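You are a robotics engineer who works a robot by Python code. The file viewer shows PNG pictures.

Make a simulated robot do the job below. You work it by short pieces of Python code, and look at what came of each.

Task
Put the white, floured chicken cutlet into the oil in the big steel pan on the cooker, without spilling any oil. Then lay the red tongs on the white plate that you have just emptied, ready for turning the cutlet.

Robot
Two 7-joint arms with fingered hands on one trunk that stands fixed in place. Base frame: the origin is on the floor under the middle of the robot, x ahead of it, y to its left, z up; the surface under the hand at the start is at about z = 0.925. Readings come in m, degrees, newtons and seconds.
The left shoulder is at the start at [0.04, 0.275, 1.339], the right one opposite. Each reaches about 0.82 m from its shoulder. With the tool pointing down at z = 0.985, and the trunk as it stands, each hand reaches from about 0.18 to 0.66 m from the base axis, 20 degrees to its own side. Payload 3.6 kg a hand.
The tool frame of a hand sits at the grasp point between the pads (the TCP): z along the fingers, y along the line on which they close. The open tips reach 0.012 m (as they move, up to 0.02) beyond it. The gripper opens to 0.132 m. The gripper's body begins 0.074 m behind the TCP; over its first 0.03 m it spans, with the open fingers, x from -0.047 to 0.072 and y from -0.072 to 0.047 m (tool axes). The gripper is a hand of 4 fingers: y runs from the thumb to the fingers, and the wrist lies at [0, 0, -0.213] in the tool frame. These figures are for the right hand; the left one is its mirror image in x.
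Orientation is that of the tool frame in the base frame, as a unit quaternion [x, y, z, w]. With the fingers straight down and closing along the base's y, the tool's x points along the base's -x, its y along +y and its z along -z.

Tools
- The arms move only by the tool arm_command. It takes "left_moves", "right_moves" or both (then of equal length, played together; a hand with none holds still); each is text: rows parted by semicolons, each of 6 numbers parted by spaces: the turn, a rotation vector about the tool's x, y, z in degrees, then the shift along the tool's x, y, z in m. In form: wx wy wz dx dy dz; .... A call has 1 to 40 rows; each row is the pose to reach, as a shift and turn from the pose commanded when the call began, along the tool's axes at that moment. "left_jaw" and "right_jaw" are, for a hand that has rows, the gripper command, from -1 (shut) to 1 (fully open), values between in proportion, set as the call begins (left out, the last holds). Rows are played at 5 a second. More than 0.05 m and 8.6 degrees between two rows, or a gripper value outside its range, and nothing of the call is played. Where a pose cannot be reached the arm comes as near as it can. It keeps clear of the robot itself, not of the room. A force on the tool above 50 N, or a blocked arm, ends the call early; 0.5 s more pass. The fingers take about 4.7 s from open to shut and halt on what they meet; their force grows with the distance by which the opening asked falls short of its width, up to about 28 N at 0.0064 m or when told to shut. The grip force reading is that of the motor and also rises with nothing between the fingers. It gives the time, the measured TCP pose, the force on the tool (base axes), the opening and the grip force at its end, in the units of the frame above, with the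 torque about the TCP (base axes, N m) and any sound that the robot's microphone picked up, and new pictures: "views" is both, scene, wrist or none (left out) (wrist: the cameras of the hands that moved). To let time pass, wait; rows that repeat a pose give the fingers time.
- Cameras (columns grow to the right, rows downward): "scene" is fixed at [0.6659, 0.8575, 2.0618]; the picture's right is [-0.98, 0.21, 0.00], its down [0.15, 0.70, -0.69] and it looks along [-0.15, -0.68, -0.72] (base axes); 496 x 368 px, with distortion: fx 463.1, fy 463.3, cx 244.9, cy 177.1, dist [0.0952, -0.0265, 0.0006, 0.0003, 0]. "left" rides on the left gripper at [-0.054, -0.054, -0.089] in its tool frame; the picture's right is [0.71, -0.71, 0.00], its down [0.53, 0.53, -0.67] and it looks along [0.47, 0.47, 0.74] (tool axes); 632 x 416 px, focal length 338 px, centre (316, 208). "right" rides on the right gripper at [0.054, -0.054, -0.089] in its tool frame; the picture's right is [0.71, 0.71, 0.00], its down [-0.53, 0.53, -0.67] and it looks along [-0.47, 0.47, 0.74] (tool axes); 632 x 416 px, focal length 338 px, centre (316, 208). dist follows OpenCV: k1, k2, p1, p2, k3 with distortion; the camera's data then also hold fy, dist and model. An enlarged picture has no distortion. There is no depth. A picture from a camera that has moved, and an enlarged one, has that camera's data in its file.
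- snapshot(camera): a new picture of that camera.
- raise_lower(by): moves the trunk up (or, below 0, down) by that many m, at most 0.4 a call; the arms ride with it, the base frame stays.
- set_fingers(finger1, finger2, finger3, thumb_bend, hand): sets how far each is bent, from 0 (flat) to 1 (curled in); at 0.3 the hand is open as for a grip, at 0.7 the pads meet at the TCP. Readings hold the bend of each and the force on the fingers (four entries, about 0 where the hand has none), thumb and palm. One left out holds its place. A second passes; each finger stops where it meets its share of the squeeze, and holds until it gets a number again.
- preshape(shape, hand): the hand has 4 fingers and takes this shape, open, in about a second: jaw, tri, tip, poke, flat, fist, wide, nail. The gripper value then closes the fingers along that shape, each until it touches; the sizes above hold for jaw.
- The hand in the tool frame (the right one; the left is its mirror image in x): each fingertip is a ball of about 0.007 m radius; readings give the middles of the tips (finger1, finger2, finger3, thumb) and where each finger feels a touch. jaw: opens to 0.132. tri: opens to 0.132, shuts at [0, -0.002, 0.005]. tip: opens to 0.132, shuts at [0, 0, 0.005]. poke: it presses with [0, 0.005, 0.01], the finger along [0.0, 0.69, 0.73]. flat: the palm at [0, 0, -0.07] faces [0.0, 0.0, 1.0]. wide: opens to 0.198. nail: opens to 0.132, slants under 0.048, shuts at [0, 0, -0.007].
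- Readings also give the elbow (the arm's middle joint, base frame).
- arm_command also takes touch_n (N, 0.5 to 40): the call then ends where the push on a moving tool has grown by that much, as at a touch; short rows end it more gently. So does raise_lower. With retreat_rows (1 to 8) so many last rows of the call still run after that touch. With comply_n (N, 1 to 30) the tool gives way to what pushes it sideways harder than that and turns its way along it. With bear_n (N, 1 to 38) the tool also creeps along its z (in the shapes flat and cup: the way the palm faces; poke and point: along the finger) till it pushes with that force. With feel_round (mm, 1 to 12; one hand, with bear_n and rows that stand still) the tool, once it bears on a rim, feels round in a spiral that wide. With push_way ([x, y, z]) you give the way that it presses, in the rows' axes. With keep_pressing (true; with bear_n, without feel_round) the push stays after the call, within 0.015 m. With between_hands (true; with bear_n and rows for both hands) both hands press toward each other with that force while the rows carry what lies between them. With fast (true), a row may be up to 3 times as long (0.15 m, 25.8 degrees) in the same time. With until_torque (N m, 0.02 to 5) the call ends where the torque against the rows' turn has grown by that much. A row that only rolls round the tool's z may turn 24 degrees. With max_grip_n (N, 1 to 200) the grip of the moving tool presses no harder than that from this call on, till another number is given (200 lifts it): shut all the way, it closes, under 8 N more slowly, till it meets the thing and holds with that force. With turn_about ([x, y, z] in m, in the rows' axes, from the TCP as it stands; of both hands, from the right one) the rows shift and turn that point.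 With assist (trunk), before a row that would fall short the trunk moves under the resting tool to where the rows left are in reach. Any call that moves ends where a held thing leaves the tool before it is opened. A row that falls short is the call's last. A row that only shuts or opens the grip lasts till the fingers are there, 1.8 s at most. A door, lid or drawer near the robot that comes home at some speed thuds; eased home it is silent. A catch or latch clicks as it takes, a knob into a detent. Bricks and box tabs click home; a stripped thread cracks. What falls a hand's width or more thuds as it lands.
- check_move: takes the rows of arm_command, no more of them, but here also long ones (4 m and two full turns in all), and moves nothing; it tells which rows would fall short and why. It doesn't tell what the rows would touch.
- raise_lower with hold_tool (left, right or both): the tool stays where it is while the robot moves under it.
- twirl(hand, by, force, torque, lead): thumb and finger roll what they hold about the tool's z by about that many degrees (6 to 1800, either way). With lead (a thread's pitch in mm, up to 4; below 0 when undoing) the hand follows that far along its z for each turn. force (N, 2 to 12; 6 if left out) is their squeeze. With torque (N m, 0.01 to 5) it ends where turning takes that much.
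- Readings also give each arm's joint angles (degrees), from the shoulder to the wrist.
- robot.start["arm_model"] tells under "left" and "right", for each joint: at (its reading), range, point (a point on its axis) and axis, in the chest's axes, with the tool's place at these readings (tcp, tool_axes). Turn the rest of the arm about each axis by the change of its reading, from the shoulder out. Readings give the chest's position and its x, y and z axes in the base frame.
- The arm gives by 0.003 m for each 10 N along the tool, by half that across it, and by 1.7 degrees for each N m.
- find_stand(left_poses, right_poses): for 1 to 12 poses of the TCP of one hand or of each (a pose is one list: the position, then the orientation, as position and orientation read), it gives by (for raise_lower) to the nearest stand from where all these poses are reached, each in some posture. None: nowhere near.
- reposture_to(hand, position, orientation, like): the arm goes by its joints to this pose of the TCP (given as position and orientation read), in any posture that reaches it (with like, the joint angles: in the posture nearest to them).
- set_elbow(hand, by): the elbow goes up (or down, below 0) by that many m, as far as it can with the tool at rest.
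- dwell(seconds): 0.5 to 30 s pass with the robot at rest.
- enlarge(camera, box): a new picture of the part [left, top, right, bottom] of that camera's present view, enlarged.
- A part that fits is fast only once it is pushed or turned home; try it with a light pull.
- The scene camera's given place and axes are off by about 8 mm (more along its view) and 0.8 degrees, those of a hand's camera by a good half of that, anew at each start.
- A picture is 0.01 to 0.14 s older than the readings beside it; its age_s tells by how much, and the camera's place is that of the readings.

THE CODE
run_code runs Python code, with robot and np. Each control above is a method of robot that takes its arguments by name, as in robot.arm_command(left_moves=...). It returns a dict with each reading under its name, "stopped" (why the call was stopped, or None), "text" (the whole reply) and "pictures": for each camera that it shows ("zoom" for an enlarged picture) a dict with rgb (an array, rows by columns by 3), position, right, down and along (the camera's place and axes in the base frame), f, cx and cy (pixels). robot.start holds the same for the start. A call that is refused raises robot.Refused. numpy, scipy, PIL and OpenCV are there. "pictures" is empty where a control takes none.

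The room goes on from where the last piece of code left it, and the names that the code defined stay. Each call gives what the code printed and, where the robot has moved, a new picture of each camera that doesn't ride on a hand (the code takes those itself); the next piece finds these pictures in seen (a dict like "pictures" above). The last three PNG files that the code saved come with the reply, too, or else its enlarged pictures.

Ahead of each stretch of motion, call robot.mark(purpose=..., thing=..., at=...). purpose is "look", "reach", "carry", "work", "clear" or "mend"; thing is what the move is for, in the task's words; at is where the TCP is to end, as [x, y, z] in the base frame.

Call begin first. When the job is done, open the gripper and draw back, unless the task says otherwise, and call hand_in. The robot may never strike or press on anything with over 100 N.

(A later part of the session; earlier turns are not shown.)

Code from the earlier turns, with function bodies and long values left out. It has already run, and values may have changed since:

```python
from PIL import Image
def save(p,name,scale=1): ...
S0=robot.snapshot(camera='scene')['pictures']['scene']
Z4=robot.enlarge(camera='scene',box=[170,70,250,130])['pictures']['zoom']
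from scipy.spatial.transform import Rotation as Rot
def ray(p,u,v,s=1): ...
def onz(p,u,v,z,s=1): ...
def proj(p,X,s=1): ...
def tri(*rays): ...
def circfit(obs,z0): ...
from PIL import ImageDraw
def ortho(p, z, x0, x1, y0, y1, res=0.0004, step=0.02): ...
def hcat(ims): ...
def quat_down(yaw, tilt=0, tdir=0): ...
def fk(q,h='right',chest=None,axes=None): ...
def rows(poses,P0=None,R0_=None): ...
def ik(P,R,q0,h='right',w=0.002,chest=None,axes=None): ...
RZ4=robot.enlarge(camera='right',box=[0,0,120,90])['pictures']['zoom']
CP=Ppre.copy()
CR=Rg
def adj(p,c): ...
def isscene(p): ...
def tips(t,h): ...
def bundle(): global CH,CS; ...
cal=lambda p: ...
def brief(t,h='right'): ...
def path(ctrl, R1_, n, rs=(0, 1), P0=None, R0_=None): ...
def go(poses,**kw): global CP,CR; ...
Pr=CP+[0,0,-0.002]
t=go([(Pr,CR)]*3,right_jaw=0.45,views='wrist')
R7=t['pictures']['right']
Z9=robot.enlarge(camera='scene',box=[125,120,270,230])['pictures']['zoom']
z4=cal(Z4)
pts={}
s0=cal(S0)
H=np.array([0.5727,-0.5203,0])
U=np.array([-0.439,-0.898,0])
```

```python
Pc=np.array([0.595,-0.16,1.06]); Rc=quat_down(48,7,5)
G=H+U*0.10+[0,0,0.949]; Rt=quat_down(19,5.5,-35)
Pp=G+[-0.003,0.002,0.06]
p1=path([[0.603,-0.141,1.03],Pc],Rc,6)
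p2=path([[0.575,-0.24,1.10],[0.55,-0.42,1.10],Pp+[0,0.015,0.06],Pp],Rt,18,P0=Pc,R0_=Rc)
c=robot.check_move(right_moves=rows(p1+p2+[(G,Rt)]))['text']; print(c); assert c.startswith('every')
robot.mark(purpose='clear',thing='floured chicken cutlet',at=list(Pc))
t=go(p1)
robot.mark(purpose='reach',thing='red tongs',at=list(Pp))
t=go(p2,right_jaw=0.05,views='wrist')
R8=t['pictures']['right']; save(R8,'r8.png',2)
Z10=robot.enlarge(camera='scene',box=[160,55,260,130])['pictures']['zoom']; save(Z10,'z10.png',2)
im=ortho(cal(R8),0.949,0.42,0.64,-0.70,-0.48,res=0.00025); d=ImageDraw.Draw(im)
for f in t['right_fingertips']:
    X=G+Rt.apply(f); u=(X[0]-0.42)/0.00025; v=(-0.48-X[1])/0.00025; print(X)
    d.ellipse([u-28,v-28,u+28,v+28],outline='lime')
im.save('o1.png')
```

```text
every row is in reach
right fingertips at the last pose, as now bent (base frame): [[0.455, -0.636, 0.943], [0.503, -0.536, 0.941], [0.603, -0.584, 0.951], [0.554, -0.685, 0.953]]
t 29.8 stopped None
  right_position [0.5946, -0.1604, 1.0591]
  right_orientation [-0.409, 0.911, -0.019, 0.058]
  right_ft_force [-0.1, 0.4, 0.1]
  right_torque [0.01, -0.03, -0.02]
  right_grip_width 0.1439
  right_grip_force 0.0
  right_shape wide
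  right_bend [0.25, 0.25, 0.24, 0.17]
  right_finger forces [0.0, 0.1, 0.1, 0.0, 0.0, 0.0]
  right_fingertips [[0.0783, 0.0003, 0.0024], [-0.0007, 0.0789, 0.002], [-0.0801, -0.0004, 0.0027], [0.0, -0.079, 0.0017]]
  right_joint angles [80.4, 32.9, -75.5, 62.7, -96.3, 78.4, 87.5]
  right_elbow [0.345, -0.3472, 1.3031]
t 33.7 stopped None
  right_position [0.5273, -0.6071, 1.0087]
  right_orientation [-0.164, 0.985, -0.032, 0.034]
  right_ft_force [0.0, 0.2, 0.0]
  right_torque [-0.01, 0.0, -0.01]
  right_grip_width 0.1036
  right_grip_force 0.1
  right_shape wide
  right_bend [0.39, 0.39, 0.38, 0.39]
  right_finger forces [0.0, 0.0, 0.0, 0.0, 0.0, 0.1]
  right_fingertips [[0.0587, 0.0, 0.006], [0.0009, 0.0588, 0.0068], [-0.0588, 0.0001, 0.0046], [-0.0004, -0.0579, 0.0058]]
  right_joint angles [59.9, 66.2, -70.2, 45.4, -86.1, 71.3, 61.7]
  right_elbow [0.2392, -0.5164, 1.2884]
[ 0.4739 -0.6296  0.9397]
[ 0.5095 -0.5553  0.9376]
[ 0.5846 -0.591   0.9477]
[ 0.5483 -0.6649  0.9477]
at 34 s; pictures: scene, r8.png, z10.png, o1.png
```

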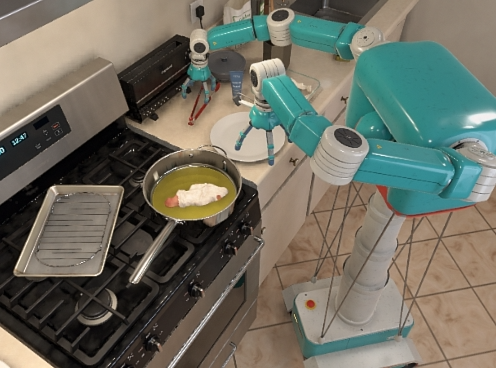

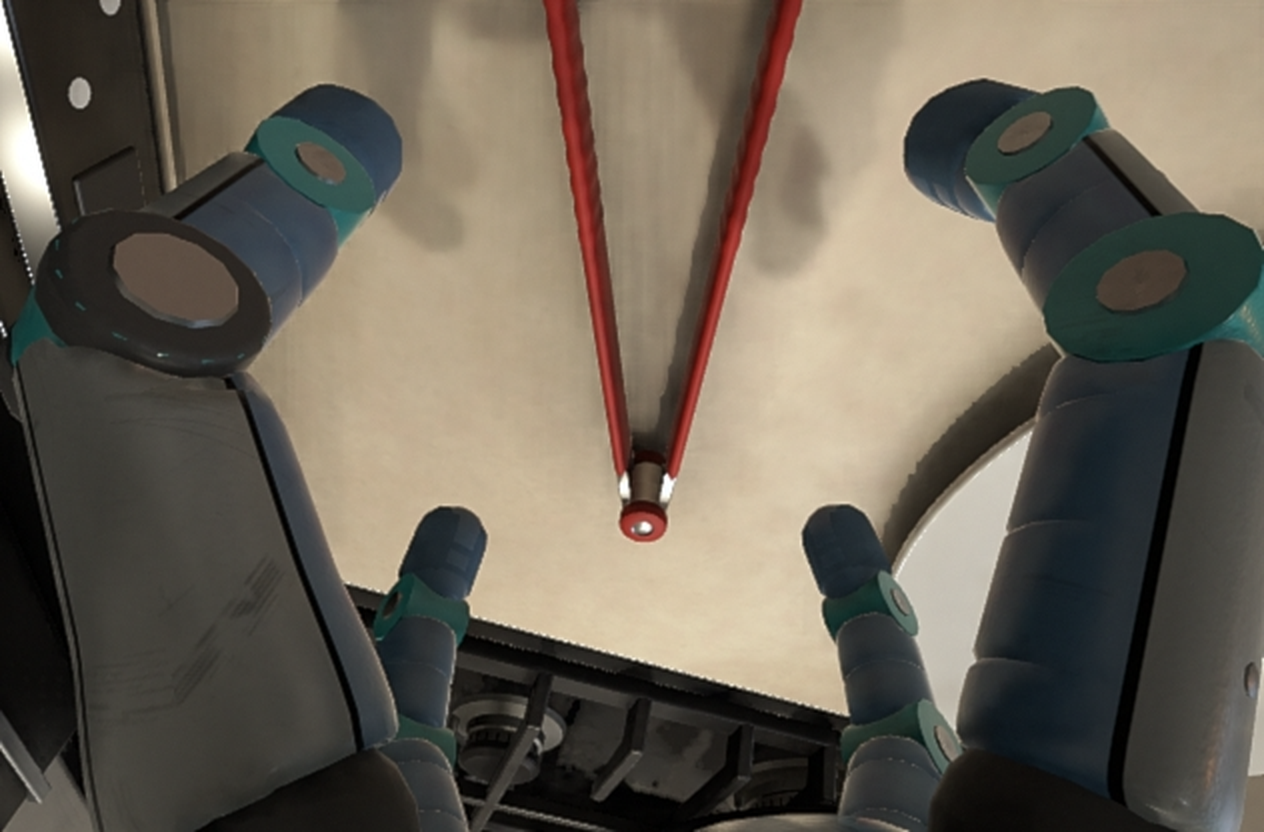

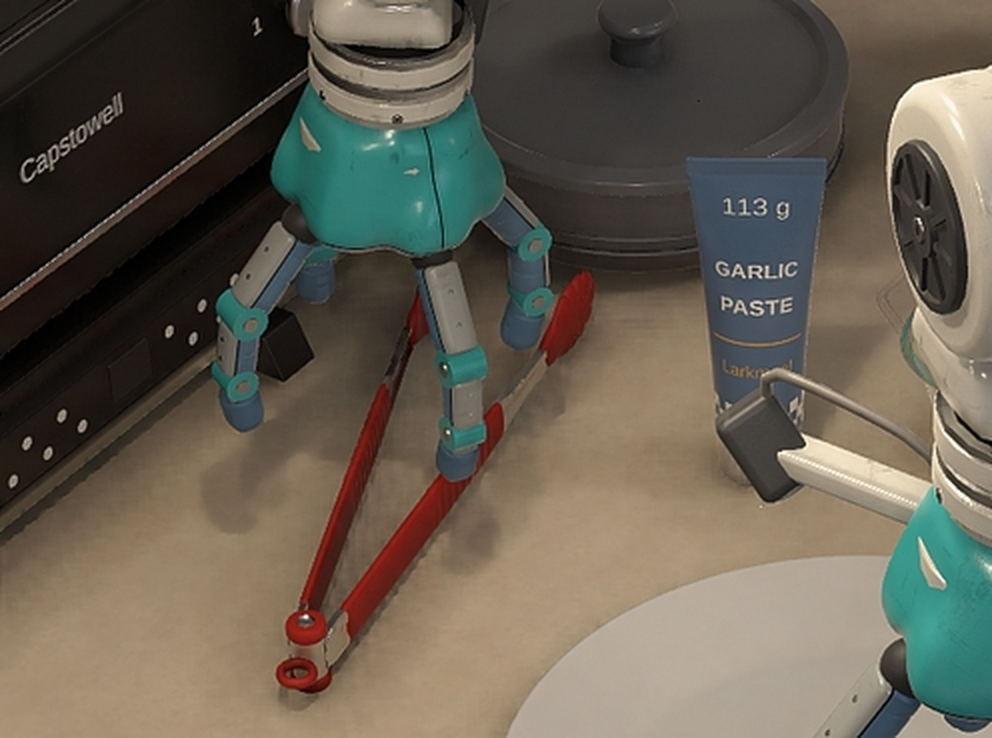

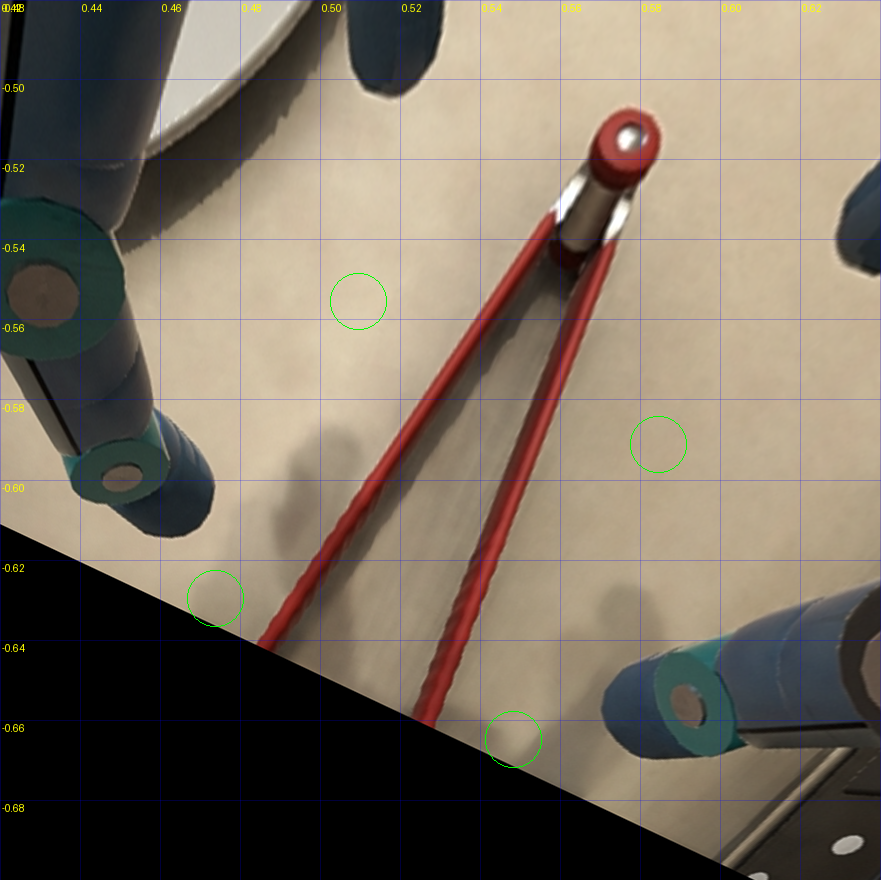

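```python
G=H+U*0.10+[-0.0015,0.0,0.947]
p3=path([G],Rt,6)
c=robot.check_move(right_moves=rows(p3))['text']; print(c); assert c.startswith('every')
robot.mark(purpose='reach',thing='red tongs',at=list(G))
t=go(p3)
if t['stopped'] is None and np.linalg.norm(np.array(t['right_position'])-G)<0.005:
    t=go([(CP,CR)]*2,right_jaw=-1,max_grip_n=10,views='wrist')
R9=robot.snapshot(camera='right')['pictures']['right']; save(R9,'r9.png',1.5)
Z10=robot.enlarge(camera='scene',box=[160,55,260,130])['pictures']['zoom']; save(Z10,'z10.png',2)
```

```text
every row is in reach
right fingertips at the last pose, as now bent (base frame): [[0.472, -0.63, 0.938], [0.509, -0.555, 0.936], [0.583, -0.591, 0.945], [0.546, -0.665, 0.945]]
t 35.3 stopped None
  right_position [0.5275, -0.6102, 0.9458]
  right_orientation [-0.166, 0.985, -0.034, 0.034]
  right_ft_force [0.3, 1.0, -0.4]
  right_torque [0.0, 0.02, 0.01]
  right_grip_width 0.1036
  right_grip_force 0.0
  right_shape wide
  right_bend [0.39, 0.39, 0.38, 0.39]
  right_finger forces [0.1, 0.1, 0.1, 0.0, 0.1, 0.0]
  right_fingertips [[0.0587, 0.0, 0.006], [0.0009, 0.0588, 0.0068], [-0.0588, 0.0001, 0.0046], [-0.0004, -0.0579, 0.0058]]
  right_joint angles [56.5, 57.7, -70.0, 32.4, -85.2, 66.2, 55.0]
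  right_elbow [0.2539, -0.4928, 1.2464]
t: 38.7
left_position: [0.4172, -0.0367, 1.2267]
left_orientation: [-0.001, 1.0, 0.0, 0.001]
left_ft_force: [0.2, 0.0, 0.0]
left_mean force: [-0.03, -0.02, -0.14]
left_torque: [-0.02, 0.01, -0.01]
left_grip_width: 0.1318
left_grip_force: 0.0
left_shape: jaw
left_bend: [0.3, 0.3, 0.3, 0.3]
left_finger forces: [0.1, 0.0, 0.1, 0.1, 0.1, 0.0]
left_fingertips: [[-0.0736, 0.0003, 0.005], [0.0006, 0.0736
t 38.7 stopped stopped in row 2 (right hand): the held thing left the tool; the commanded pose is now the measured one
  right_position [0.5271, -0.6104, 0.9454]
  right_orientation [-0.165, 0.985, -0.034, 0.034]
  right_ft_force [-0.7, -0.4, -1.7]
  right_mean force [0.0, 0.12, -0.16]
  right_torque [0.01, 0.01, -0.03]
  right_grip_width 0.0431
  right_grip_force 9.8
  right_shape wide
  right_bend [0.61, 0.63, 0.64, 0.57]
  right_finger forces [0.6, 5.1, 5.6, 0.0, 0.1, 0.0]
  right_fingertips [[0.0244, 0.0, 0.0009], [-0.0001, 0.0199, 0.003], [-0.0194, -0.0004, 0.0015], [-0.0001, -0.0227, 0.0016]]
  right_touch [[0.0201, -0.0036, 0.0017], [-0.0036, 0.0165, 0.0041], [-0.0154, 0.0037, 0.0014], None]
  right_joint angles [56.4, 57.7, -70.0, 32.4, -85.3, 66.2, 55.0]
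  right_elbow [0.2539, -0.4928, 1.2464]
at 39 s; pictures: scene, r9.png, z10.png
```

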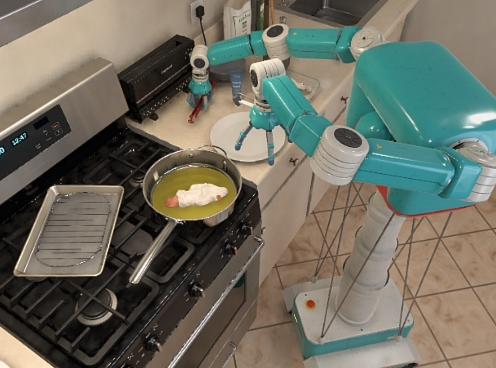

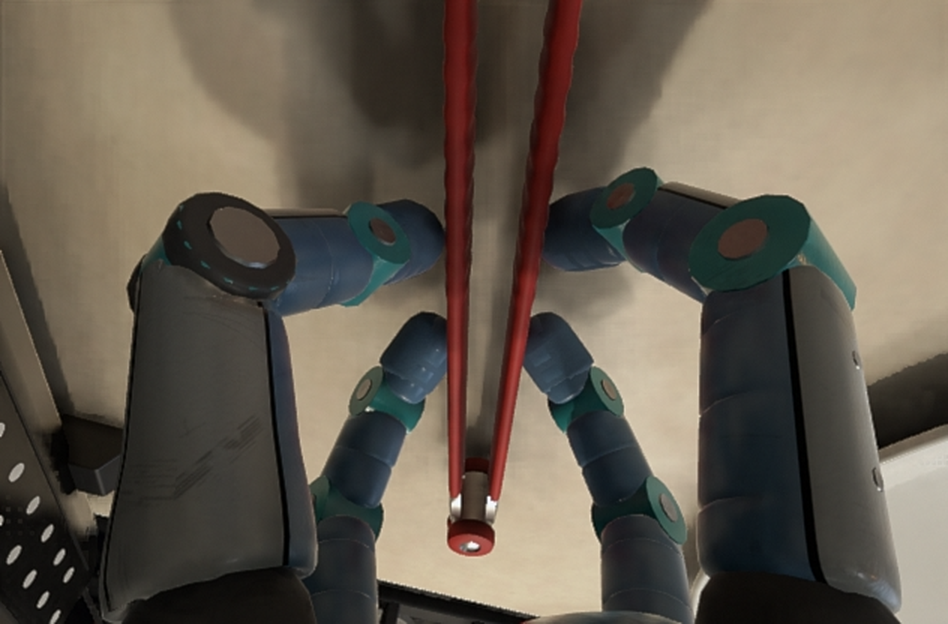

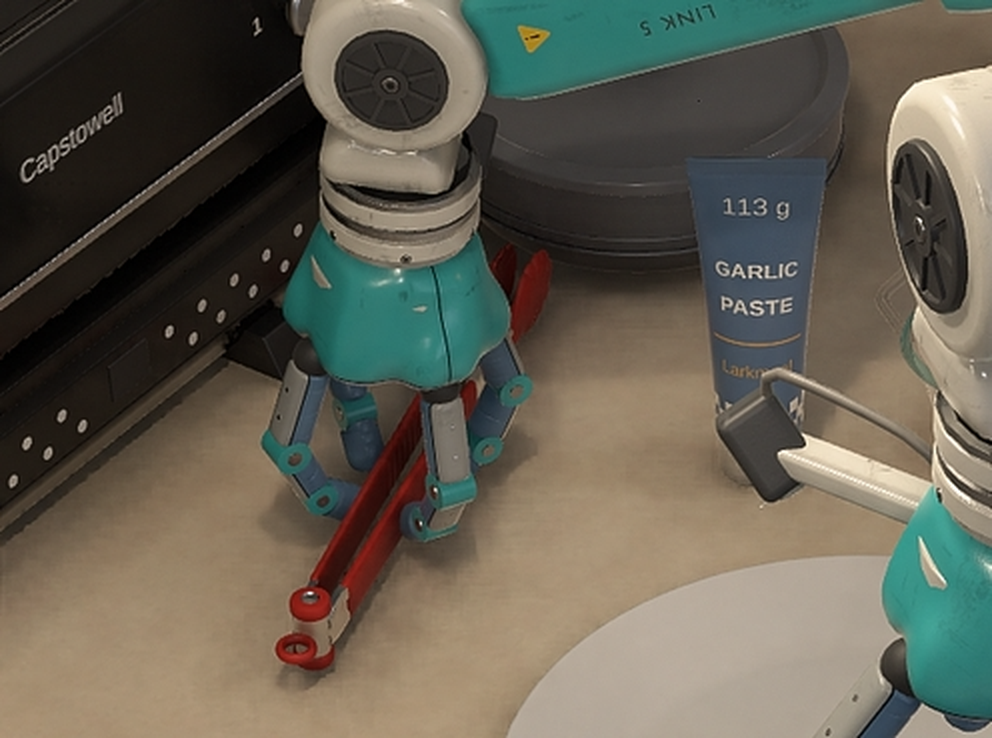

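```python
t=go([(CP,CR)],right_jaw=-1,max_grip_n=18,views='wrist')
R9=robot.snapshot(camera='right')['pictures']['right']; save(R9,'r9.png',1.5)
Z10=robot.enlarge(camera='scene',box=[160,55,260,130])['pictures']['zoom']; save(Z10,'z10.png',2)
```

```text
t 41.8 stopped None
  right_position [0.5273, -0.6103, 0.9454]
  right_orientation [-0.165, 0.985, -0.034, 0.034]
  right_ft_force [-0.4, 0.6, -0.1]
  right_mean force [0.01, -0.1, -0.49]
  right_torque [0.03, -0.01, 0.0]
  right_grip_width 0.0361
  right_grip_force 12.4
  right_shape wide
  right_bend [0.67, 0.66, 0.67, 0.6]
  right_finger forces [6.2, 13.8, 14.6, 0.0, 5.2, 0.0]
  right_fingertips [[0.0155, -0.0006, 0.0001], [0.0007, 0.0168, 0.0022], [-0.0151, 0.0003, 0.0005], [-0.0001, -0.0154, -0.0013]]
  right_touch [[0.0128, -0.0037, 0.0035], [-0.0036, 0.0125, 0.0063], [-0.0113, 0.0029, 0.0042], [0.0034, -0.0109, -0.0013]]
  right_joint angles [56.4, 57.7, -70.0, 32.4, -85.2, 66.2, 55.0]
  right_elbow [0.2539, -0.4928, 1.2464]
at 42 s; pictures: scene, r9.png, z10.png
```

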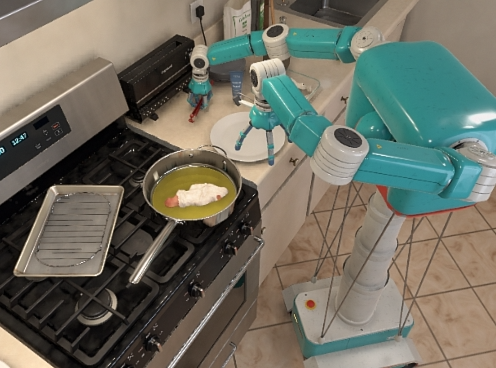

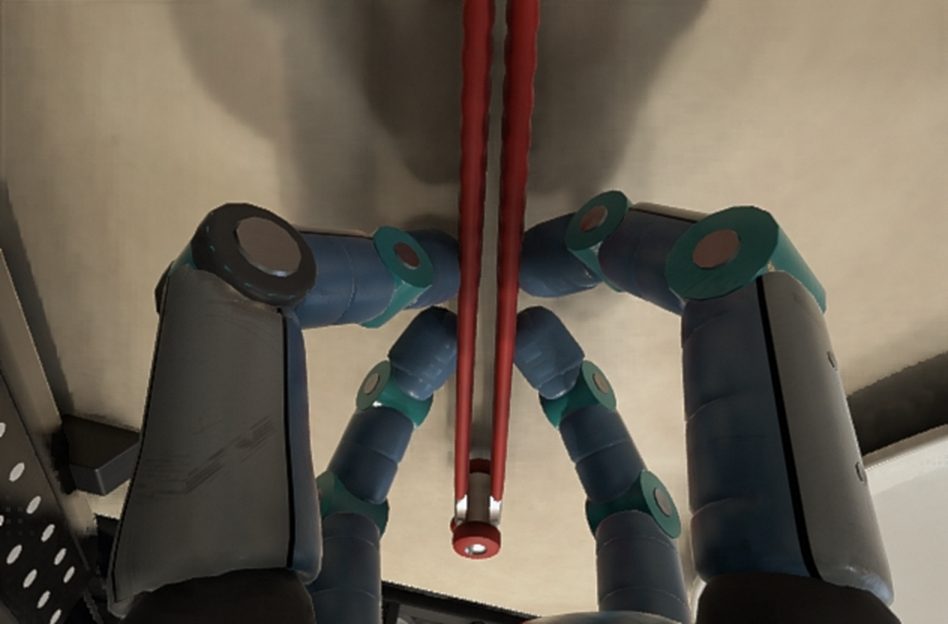

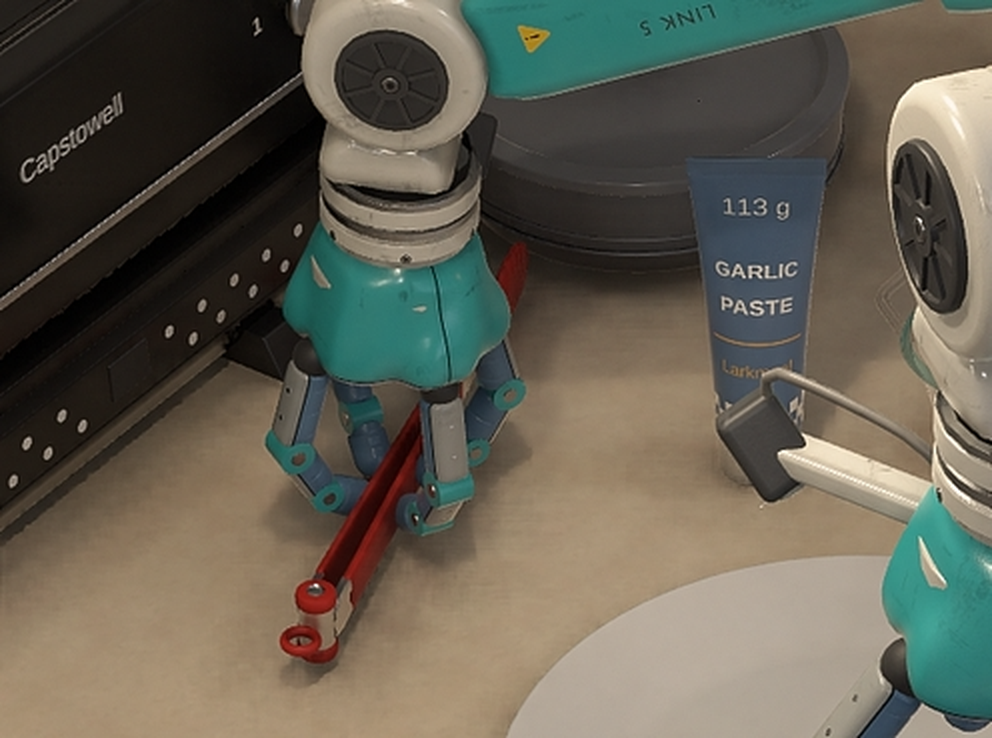

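```python
Hn,e=tri(ray(cal(R9),477,546,1.5),ray(cal(Z10),315,590,2)); print('hinge',Hn,e)
Tn=onz(cal(Z10),520,245,0.943,2); print('tip',Tn)
Ht=CR.inv().apply(Hn-CP); Tt=CR.inv().apply(Tn-CP)
az0=np.degrees(np.arctan2(*(Hn-Tn)[[1,0]])); print(az0,np.linalg.norm((Hn-CP)[:2]),np.linalg.norm((Tn-CP)[:2]))
az=112; h=np.array([np.cos(np.radians(az)),np.sin(np.radians(az)),0]); C=np.array([0.382,-0.396,0])
Rp=Rot.from_euler('z',az-az0,degrees=True)*CR
Pq=C+0.113*h-Rp.apply(Ht); Pq[2]=0.982; print(Pq)
p4=path([CP+[0.002,0.008,0.07],[0.51,-0.50,1.045],[Pq[0]+0.02,Pq[1]-0.015,1.035],Pq],Rp,18,rs=(0.15,0.9))
tube=np.array([0.381,-0.61]); m=[]
for P,R in p4:
    seg=np.linspace(P+R.apply(Ht),P+R.apply(Tt),30)
    dt=np.linalg.norm(seg[:,:2]-tube,axis=1).min(); dto=((seg[:,:2]-[0.76,-0.559])@[-0.716,0.698]).min(); dp=np.linalg.norm(seg[:,:2]-[0.614,-0.136],axis=1).min()
    m.append((dt,dto,dp))
m=np.array(m).min(0); print('clear of tube centre, toaster, pan centre',m)
c=robot.check_move(right_moves=rows(p4))['text']; print(c); assert c.startswith('every') and m[0]>0.07 and m[1]>0.04 and m[2]>0.22
robot.mark(purpose='carry',thing='red tongs',at=[Pq[0],Pq[1],0.96])
t=go(p4,views='wrist')
R10=t['pictures']['right']; save(R10,'r10.png',1.5)
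Z11=robot.enlarge(camera='scene',box=[195,90,300,172])['pictures']['zoom']; save(Z11,'z11.png',2)
```

```text
hinge [ 0.5678 -0.5301  0.9625] [0.0, 0.0]
tip [ 0.4511 -0.7681  0.943 ]
63.899165263751954 0.09004092655376873 0.17508807915797836
[ 0.3723 -0.3751  0.982 ]
clear of tube centre, toaster, pan centre [0.0853 0.0753 0.2786]
every row is in reach
right fingertips at the last pose, as now bent (base frame): [[0.366, -0.39, 0.983], [0.358, -0.369, 0.981], [0.378, -0.361, 0.984], [0.386, -0.381, 0.986]]
t 45.9 stopped None
  right_position [0.3726, -0.3752, 0.9834]
  right_orientation [-0.551, 0.833, -0.015, 0.043]
  right_ft_force [-0.3, -0.1, 0.4]
  right_torque [-0.06, 0.0, -0.01]
  right_grip_width 0.0327
  right_grip_force 18.3
  right_shape wide
  right_bend [0.67, 0.66, 0.67, 0.61]
  right_finger forces [7.5, 16.6, 17.0, 0.0, 7.0, 0.1]
  right_fingertips [[0.0155, -0.0006, 0.0001], [0.0002, 0.0158, 0.0027], [-0.0153, 0.0001, 0.0022], [-0.0002, -0.0142, 0.0]]
  right_touch [[0.0126, -0.0046, 0.0044], [-0.0021, 0.013, 0.0069], [-0.0122, 0.0035, 0.0054], [0.0025, -0.0108, 0.0001]]
  right_joint angles [50.5, 82.3, -72.8, 119.5, -106.1, 63.5, 75.4]
  right_elbow [0.1603, -0.5682, 1.3128]
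at 46 s; pictures: scene, r10.png, z11.png
```

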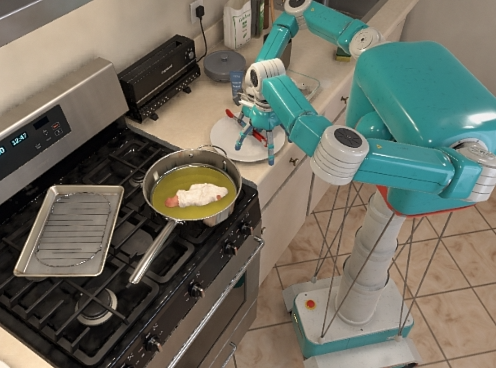

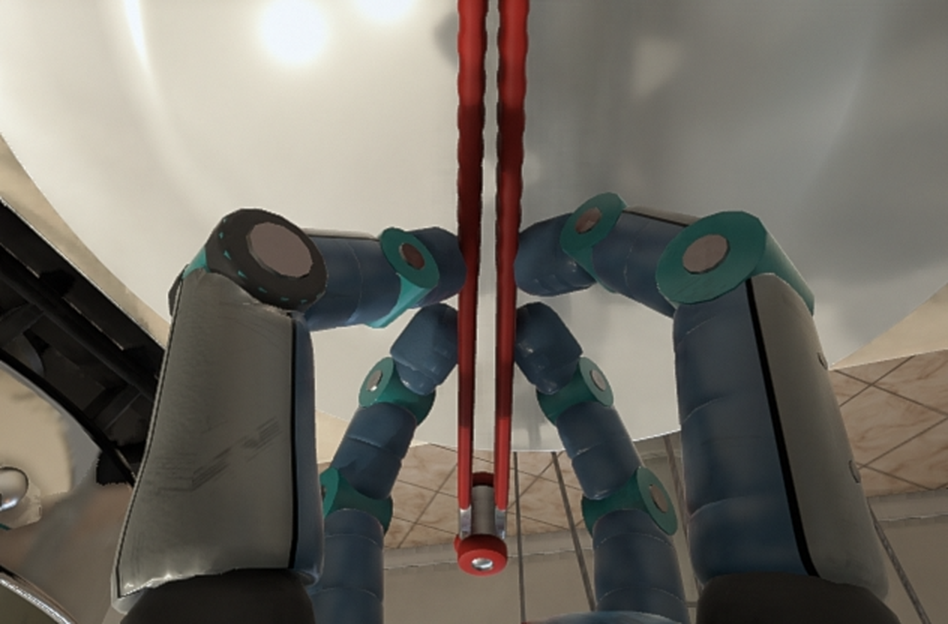

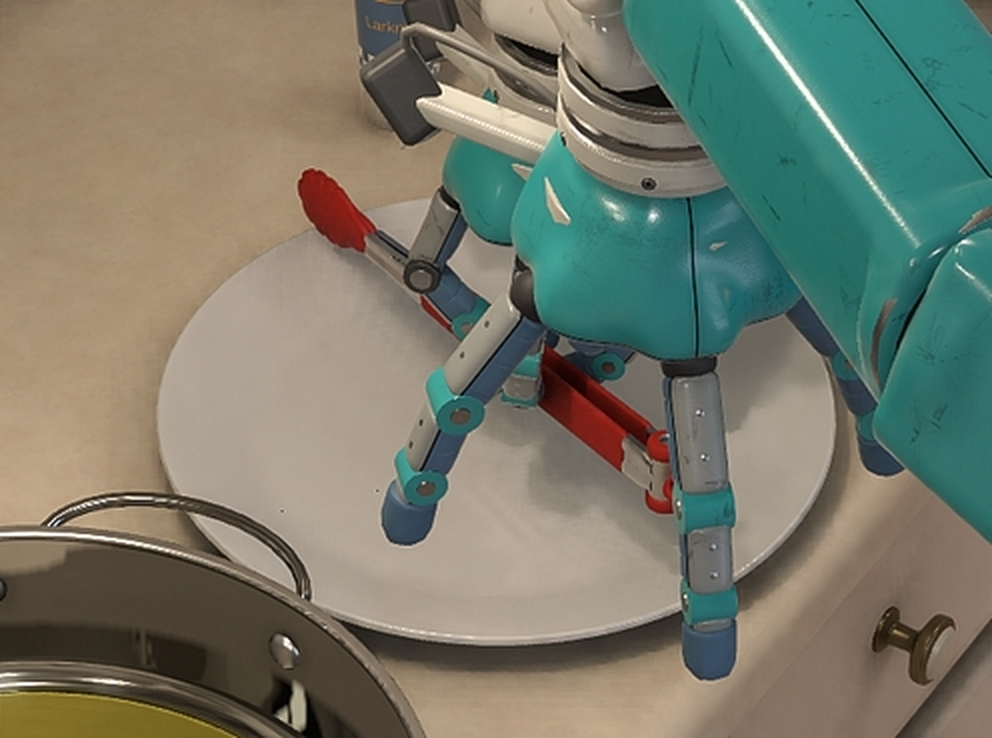

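```python
Hn,e=tri(ray(cal(R10),483,563,1.5),ray(cal(Z11),662,438,2)); print('hinge top',Hn,e)
Hb,e=tri(ray(cal(R10),483,482,1.5),ray(cal(Z11),662,502,2)); print('hinge bottom',Hb,e)
P=np.array(t['right_position'])
hh=(Hn-P); hh[2]=0; print(np.linalg.norm(hh)); hh/=np.linalg.norm(hh); print(np.degrees(np.arctan2(hh[1],hh[0])))
n=np.array([-h[1],h[0],0])
def onplane(p,u,v,s,X0,n):
    o,d=ray(p,u,v,s); return o+d*((X0-o)@n)/(d@n)
for nm,uv in (('tip',(303,173)),('paddle low',(305,215)),('paddle top',(335,181)),('neck top',(375,230)),('neck low',(362,251)),('sleeve top',(624,436)),('sleeve low',(622,472))):
    X=onplane(cal(Z11),*uv,2,P-(0.005*n if nm!='tip' else 0),n); print(nm,X,round((X-C)@h,4))
print((Hn-C)@h,(Hb-C)@h)
```

```text
hinge top [ 0.3389 -0.2967  1.0052] [0.0011, 0.0011]
hinge bottom [ 0.3392 -0.2924  0.976 ] [0.0008, 0.0008]
0.08543958300020951
113.21888729583604
tip [ 0.4363 -0.5329  0.9671] -0.1472
paddle low [ 0.4377 -0.5229  0.9527] -0.1385
paddle top [ 0.4284 -0.4999  0.9866] -0.1137
neck top [ 0.4171 -0.472   0.9809] -0.0836
neck low [ 0.421  -0.4815  0.9631] -0.0939
sleeve top [ 0.3514 -0.3095  0.9967] 0.0917
sleeve low [ 0.3516 -0.3098  0.978 ] 0.0913
0.10822697636116471 0.11211187369461975
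at 46 s; pictures: none, as the robot has not moved
```

```python
Rl=Rot.from_rotvec(n*np.radians(5.0))*CR
P0=CP+0.002*h
ps=[]
for i,z in enumerate([0.978,0.973,0.968,0.964,0.961,0.9585,0.9565,0.9545,0.953]):
    f=min(1,(i+1)/3); ps.append((np.array([P0[0],P0[1],z]),Rot.from_rotvec(n*np.radians(5.0*f))*CR))
robot.mark(purpose='carry',thing='red tongs',at=[P0[0],P0[1],0.957])
t=go(ps,touch_n=2.5,views='wrist')
R11=t['pictures']['right']; save(R11,'r11.png',1.5)
Z11=robot.enlarge(camera='scene',box=[195,90,300,172])['pictures']['zoom']; save(Z11,'z11.png',2)
```

```text
t: 47.9
left_position: [0.4168, -0.0365, 1.2268]
left_orientation: [-0.001, 1.0, 0.0, 0.001]
left_ft_force: [-0.1, 0.0, 0.2]
left_torque: [0.0, 0.0, 0.04]
left_grip_width: 0.1318
left_grip_force: 0.1
left_shape: jaw
left_bend: [0.3, 0.3, 0.3, 0.3]
left_finger forces: [0.0, 0.0, 0.1, 0.1, 0.1, 0.1]
left_fingertips: [[-0.0736, 0.0003, 0.005], [0.0006, 0.0736, 0.0057], [0.0731, 0.0002, 0.0052], [0.0,
t 47.9 stopped stopped in row 7 (right hand): the force on the tool changed by as much as was asked; the commanded pose now lies on the row's line, as far along as the tool got
  right_position [0.371, -0.374, 0.9602]
  right_orientation [-0.553, 0.83, -0.061, 0.037]
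  right_ft_force [0.7, -1.2, -0.7]
  right_torque [-0.09, -0.07, 0.02]
  right_grip_width 0.0333
  right_grip_force 17.9
  right_shape wide
  right_bend [0.67, 0.66, 0.67, 0.61]
  right_finger forces [7.9, 18.0, 17.9, 0.1, 7.9, 0.0]
  right_fingertips [[0.0155, -0.0006, 0.0001], [0.0002, 0.0158, 0.0027], [-0.0153, 0.0001, 0.0022], [-0.0002, -0.0142, 0.0]]
  right_touch [[0.0133, -0.0038, 0.0029], [-0.0027, 0.013, 0.0065], [-0.0125, 0.0026, 0.006], [0.0027, -0.0115, -0.0003]]
  right_joint angles [50.6, 78.6, -76.4, 120.0, -115.9, 65.3, 82.1]
  right_elbow [0.1735, -0.5628, 1.2978]
at 48 s; pictures: scene, r11.png, z11.png
```

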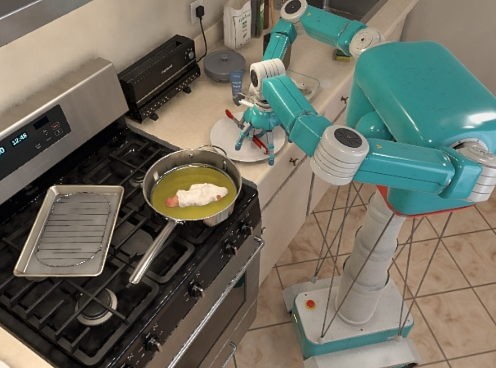

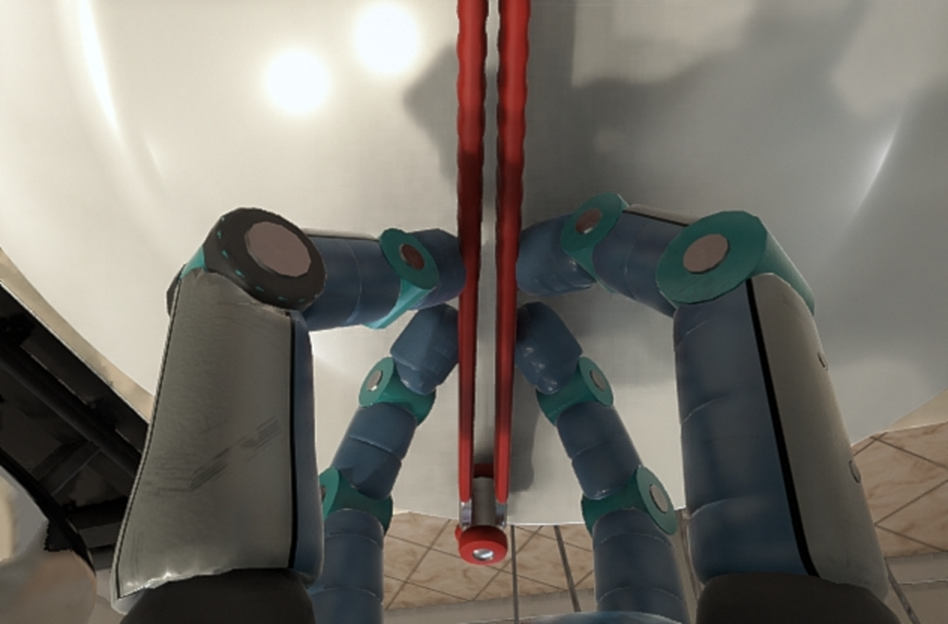

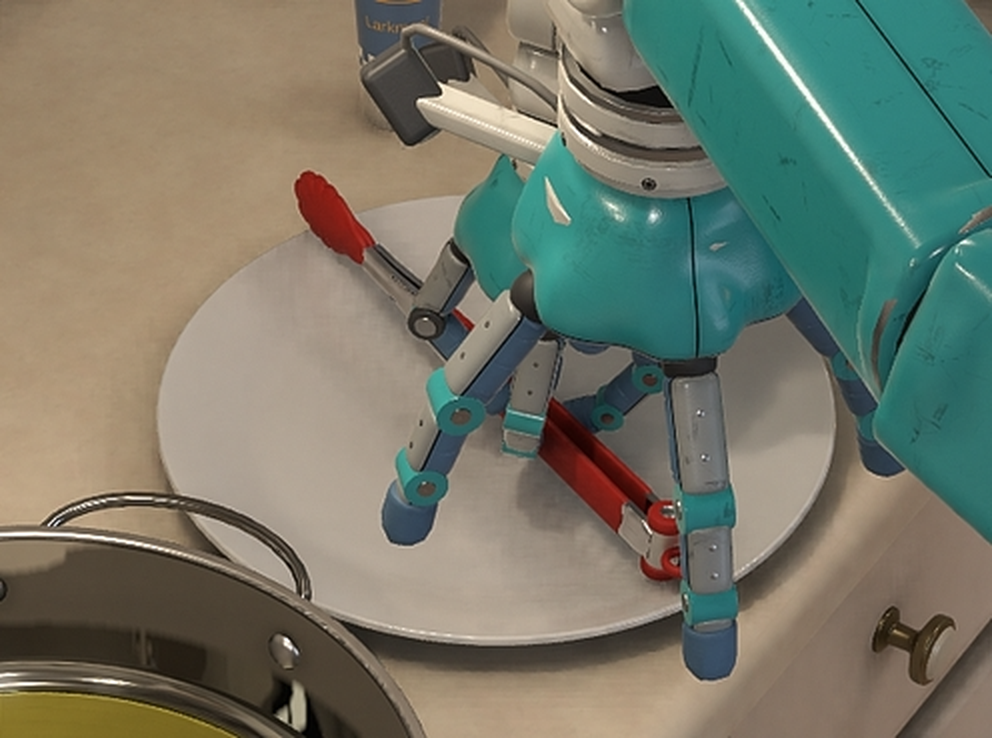

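```python
print('hinge bottom',tri(ray(cal(R11),483,473,1.5),ray(cal(Z11),660,567,2)))
CR=Rl
Pr=CP+[0,0,-0.002]
robot.mark(purpose='clear',thing='red tongs',at=list(Pr))
t=go([(Pr,CR)]*3,right_jaw=0.1,views='wrist')
R12=robot.snapshot(camera='right')['pictures']['right']; save(R12,'r12.png',1.5)
Z11=robot.enlarge(camera='scene',box=[195,90,300,172])['pictures']['zoom']; save(Z11,'z11.png',2)
```

```text
hinge bottom (array([ 0.3391, -0.2921,  0.9418]), [0.0004, 0.0004])
t 49.0 stopped None
  right_position [0.3714, -0.3738, 0.9602]
  right_orientation [-0.554, 0.83, -0.059, 0.037]
  right_ft_force [0.6, 0.6, -0.3]
  right_mean force [0.54, 0.08, 1.62]
  right_torque [0.0, 0.02, 0.0]
  right_grip_width 0.0898
  right_grip_force 0.1
  right_shape wide
  right_bend [0.41, 0.42, 0.43, 0.43]
  right_finger forces [0.1, 0.0, 0.0, 0.0, 0.0, 0.0]
  right_fingertips [[0.054, 0.0003, 0.0051], [-0.0002, 0.0527, 0.0053], [-0.0505, -0.0001, 0.005], [0.0003, -0.0565, 0.0042]]
  right_joint angles [50.4, 78.5, -76.5, 119.7, -115.9, 65.0, 81.8]
  right_elbow [0.1762, -0.561, 1.2975]
at 49 s; pictures: scene, r12.png, z11.png
```

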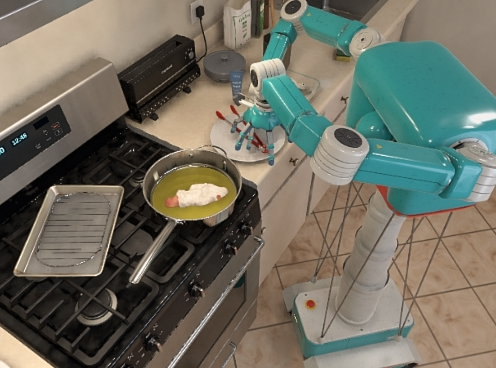

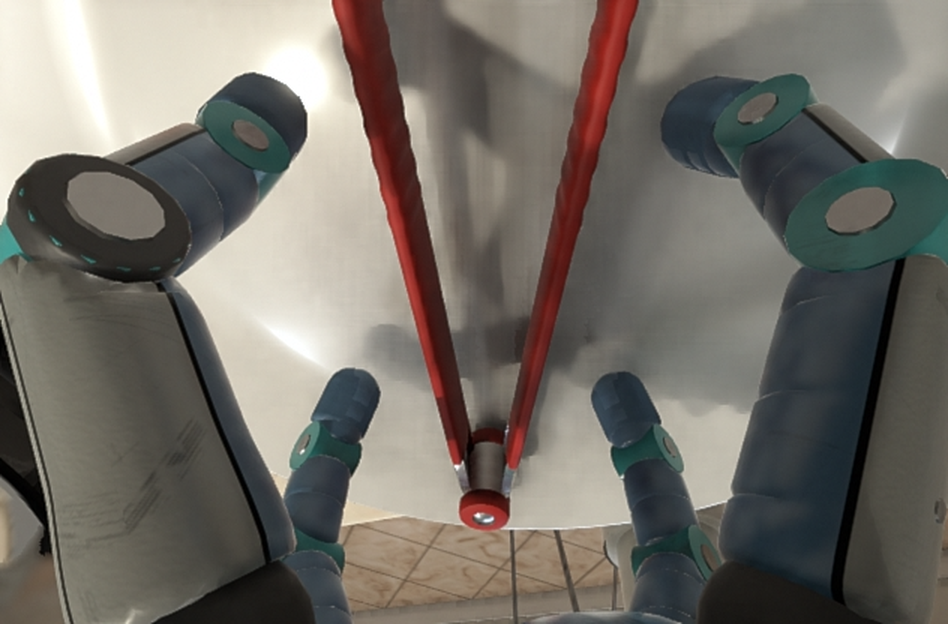

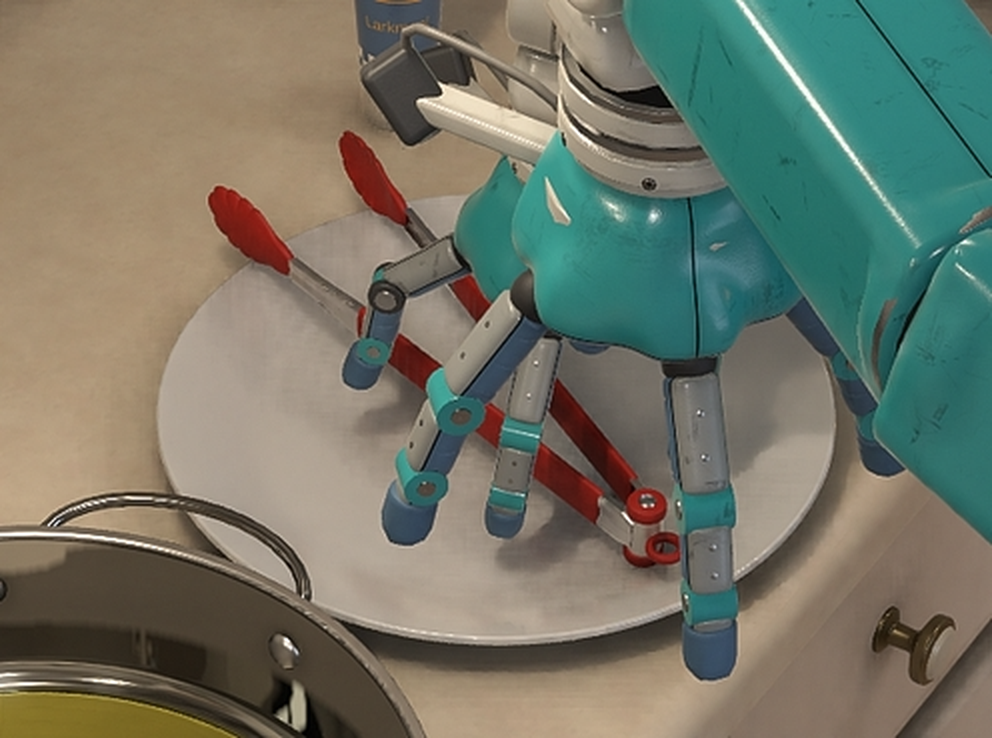

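```python
Pf=np.array([0.32,-0.38,1.17]); Rf=quat_down(67)
pf=path([CP+[0,0,0.10],Pf],Rf,11,rs=(0.15,1))
c=robot.check_move(right_moves=rows(pf))['text']; print(c); assert c.startswith('every')
robot.mark(purpose='clear',thing='red tongs',at=list(Pf))
t=go(pf,right_jaw=0.4,views='wrist')
R13=robot.snapshot(camera='right')['pictures']['right']; save(R13,'r13.png',1.5)
Z12=robot.enlarge(camera='scene',box=[125,85,315,230])['pictures']['zoom']; save(Z12,'z12.png',2)
S2=robot.snapshot(camera='scene')['pictures']['scene']
hcat([Image.fromarray(p['rgb']).resize((868,644),Image.LANCZOS) for p in (S0,S2)]).save('cmp.png')
```

```text
every row is in reach
right fingertips at the last pose, as now bent (base frame): [[0.294, -0.442, 1.168], [0.263, -0.355, 1.166], [0.344, -0.324, 1.166], [0.382, -0.406, 1.168]]
t 51.9 stopped None
  right_position [0.3194, -0.3794, 1.1717]
  right_orientation [-0.553, 0.833, 0.0, 0.0]
  right_ft_force [0.3, -0.2, 0.1]
  right_torque [-0.02, 0.0, 0.02]
  right_grip_width 0.1378
  right_grip_force 0.1
  right_shape wide
  right_bend [0.28, 0.27, 0.27, 0.24]
  right_finger forces [0.0, 0.0, 0.1, 0.0, 0.1, 0.0]
  right_fingertips [[0.0753, -0.0008, 0.0032], [0.0002, 0.0762, 0.003], [-0.0762, 0.0, 0.0033], [0.0004, -0.076, 0.0034]]
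  right_joint angles [67.0, 99.7, -59.5, 131.0, -75.7, 84.8, 71.1]
  right_elbow [0.1036, -0.5757, 1.4039]
at 52 s; pictures: scene, r13.png, z12.png, cmp.png
```

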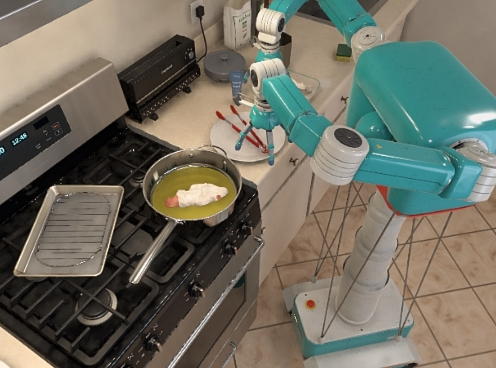

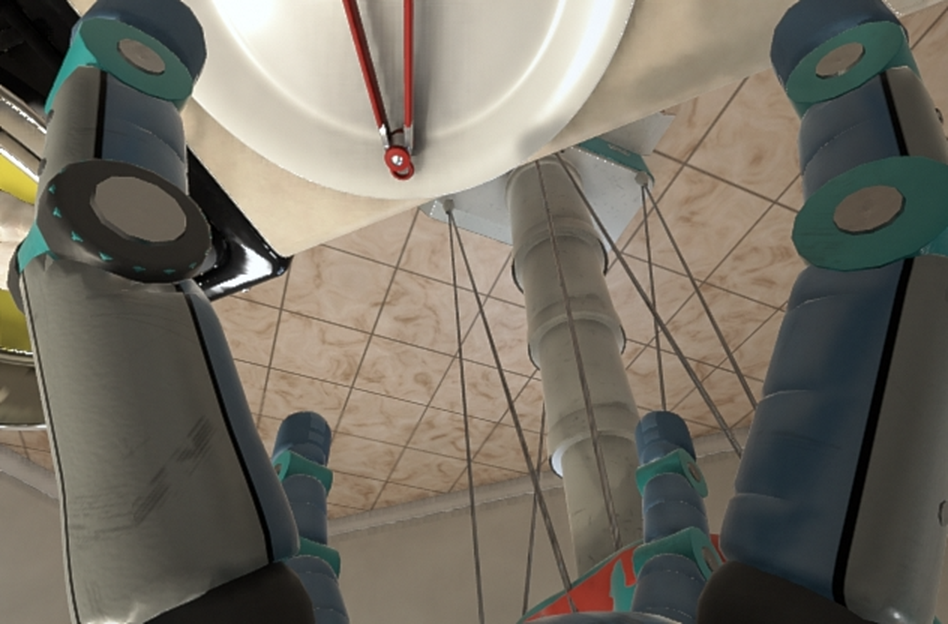

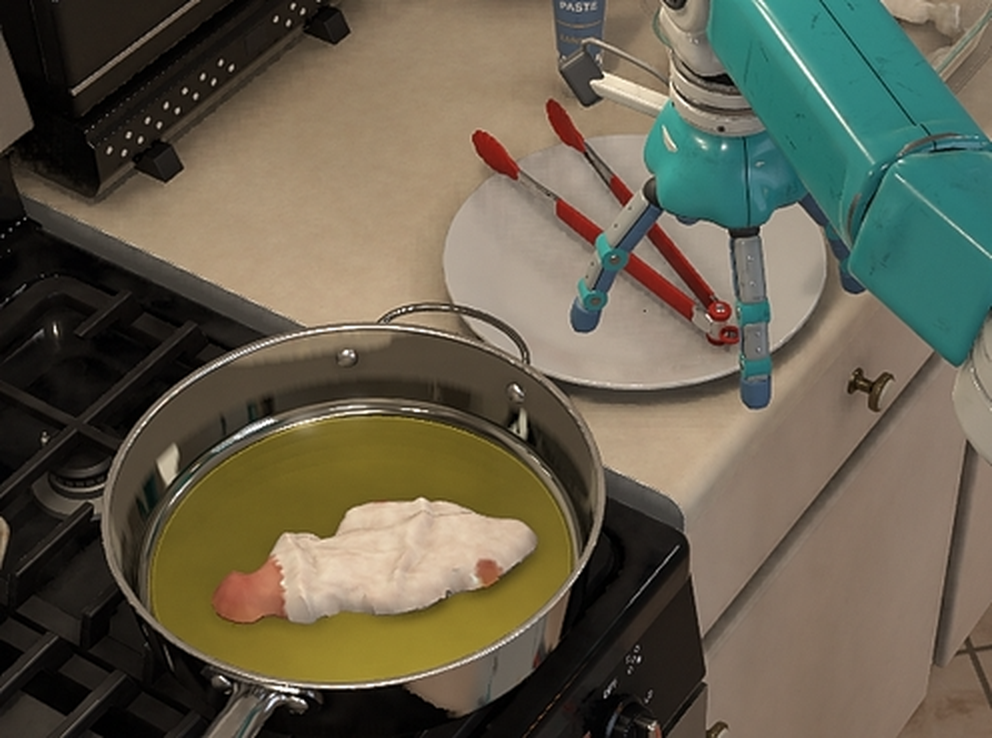

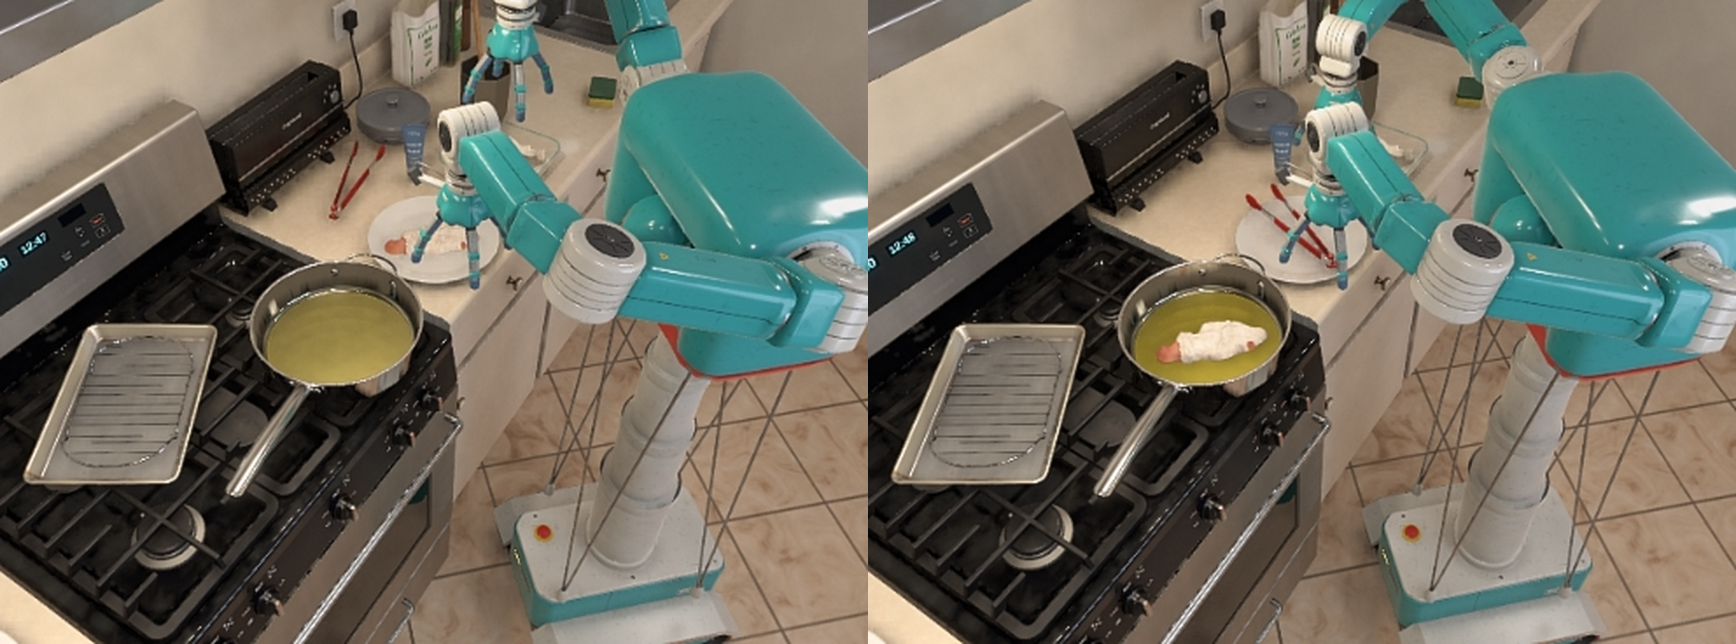

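```python
Z13=robot.enlarge(camera='scene',box=[195,90,300,172])['pictures']['zoom']
for p in (Z11,Z13):
    a=p['rgb'].astype(int); m=(a[...,0]>80)&(a[...,0]>2.5*a[...,1])
    print([np.round(np.argwhere(m[y0:y1,x0:x1]).mean(0),1) for x0,y0,x1,y1 in ((95,85,150,140),(165,60,205,115),(308,244,340,290))])
hcat([Image.fromarray(p['rgb']) for p in (Z11,Z13)]).save('cmp.png')
```

```text
[array([29.1, 28.8]), array([28.8, 20. ]), array([18.2, 17.2])]
[array([29.1, 28.7]), array([28.9, 20.1]), array([18.4, 17.2])]
at 52 s; pictures: cmp.png
```

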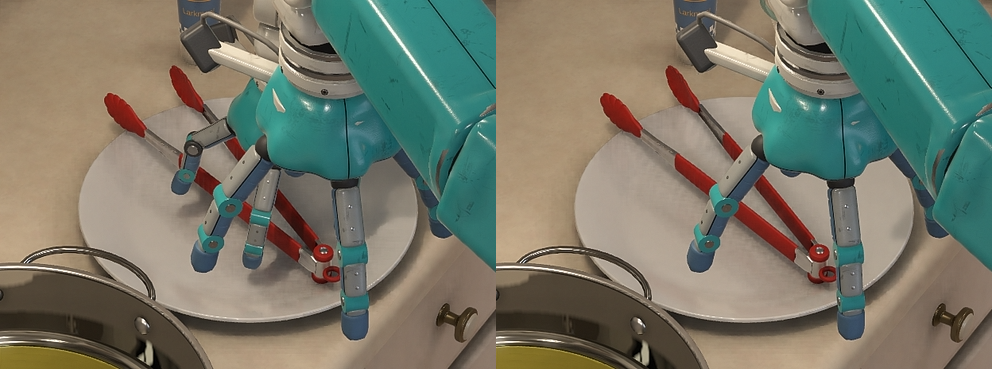

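Request:
hand_in()

```text
Handed in.
```

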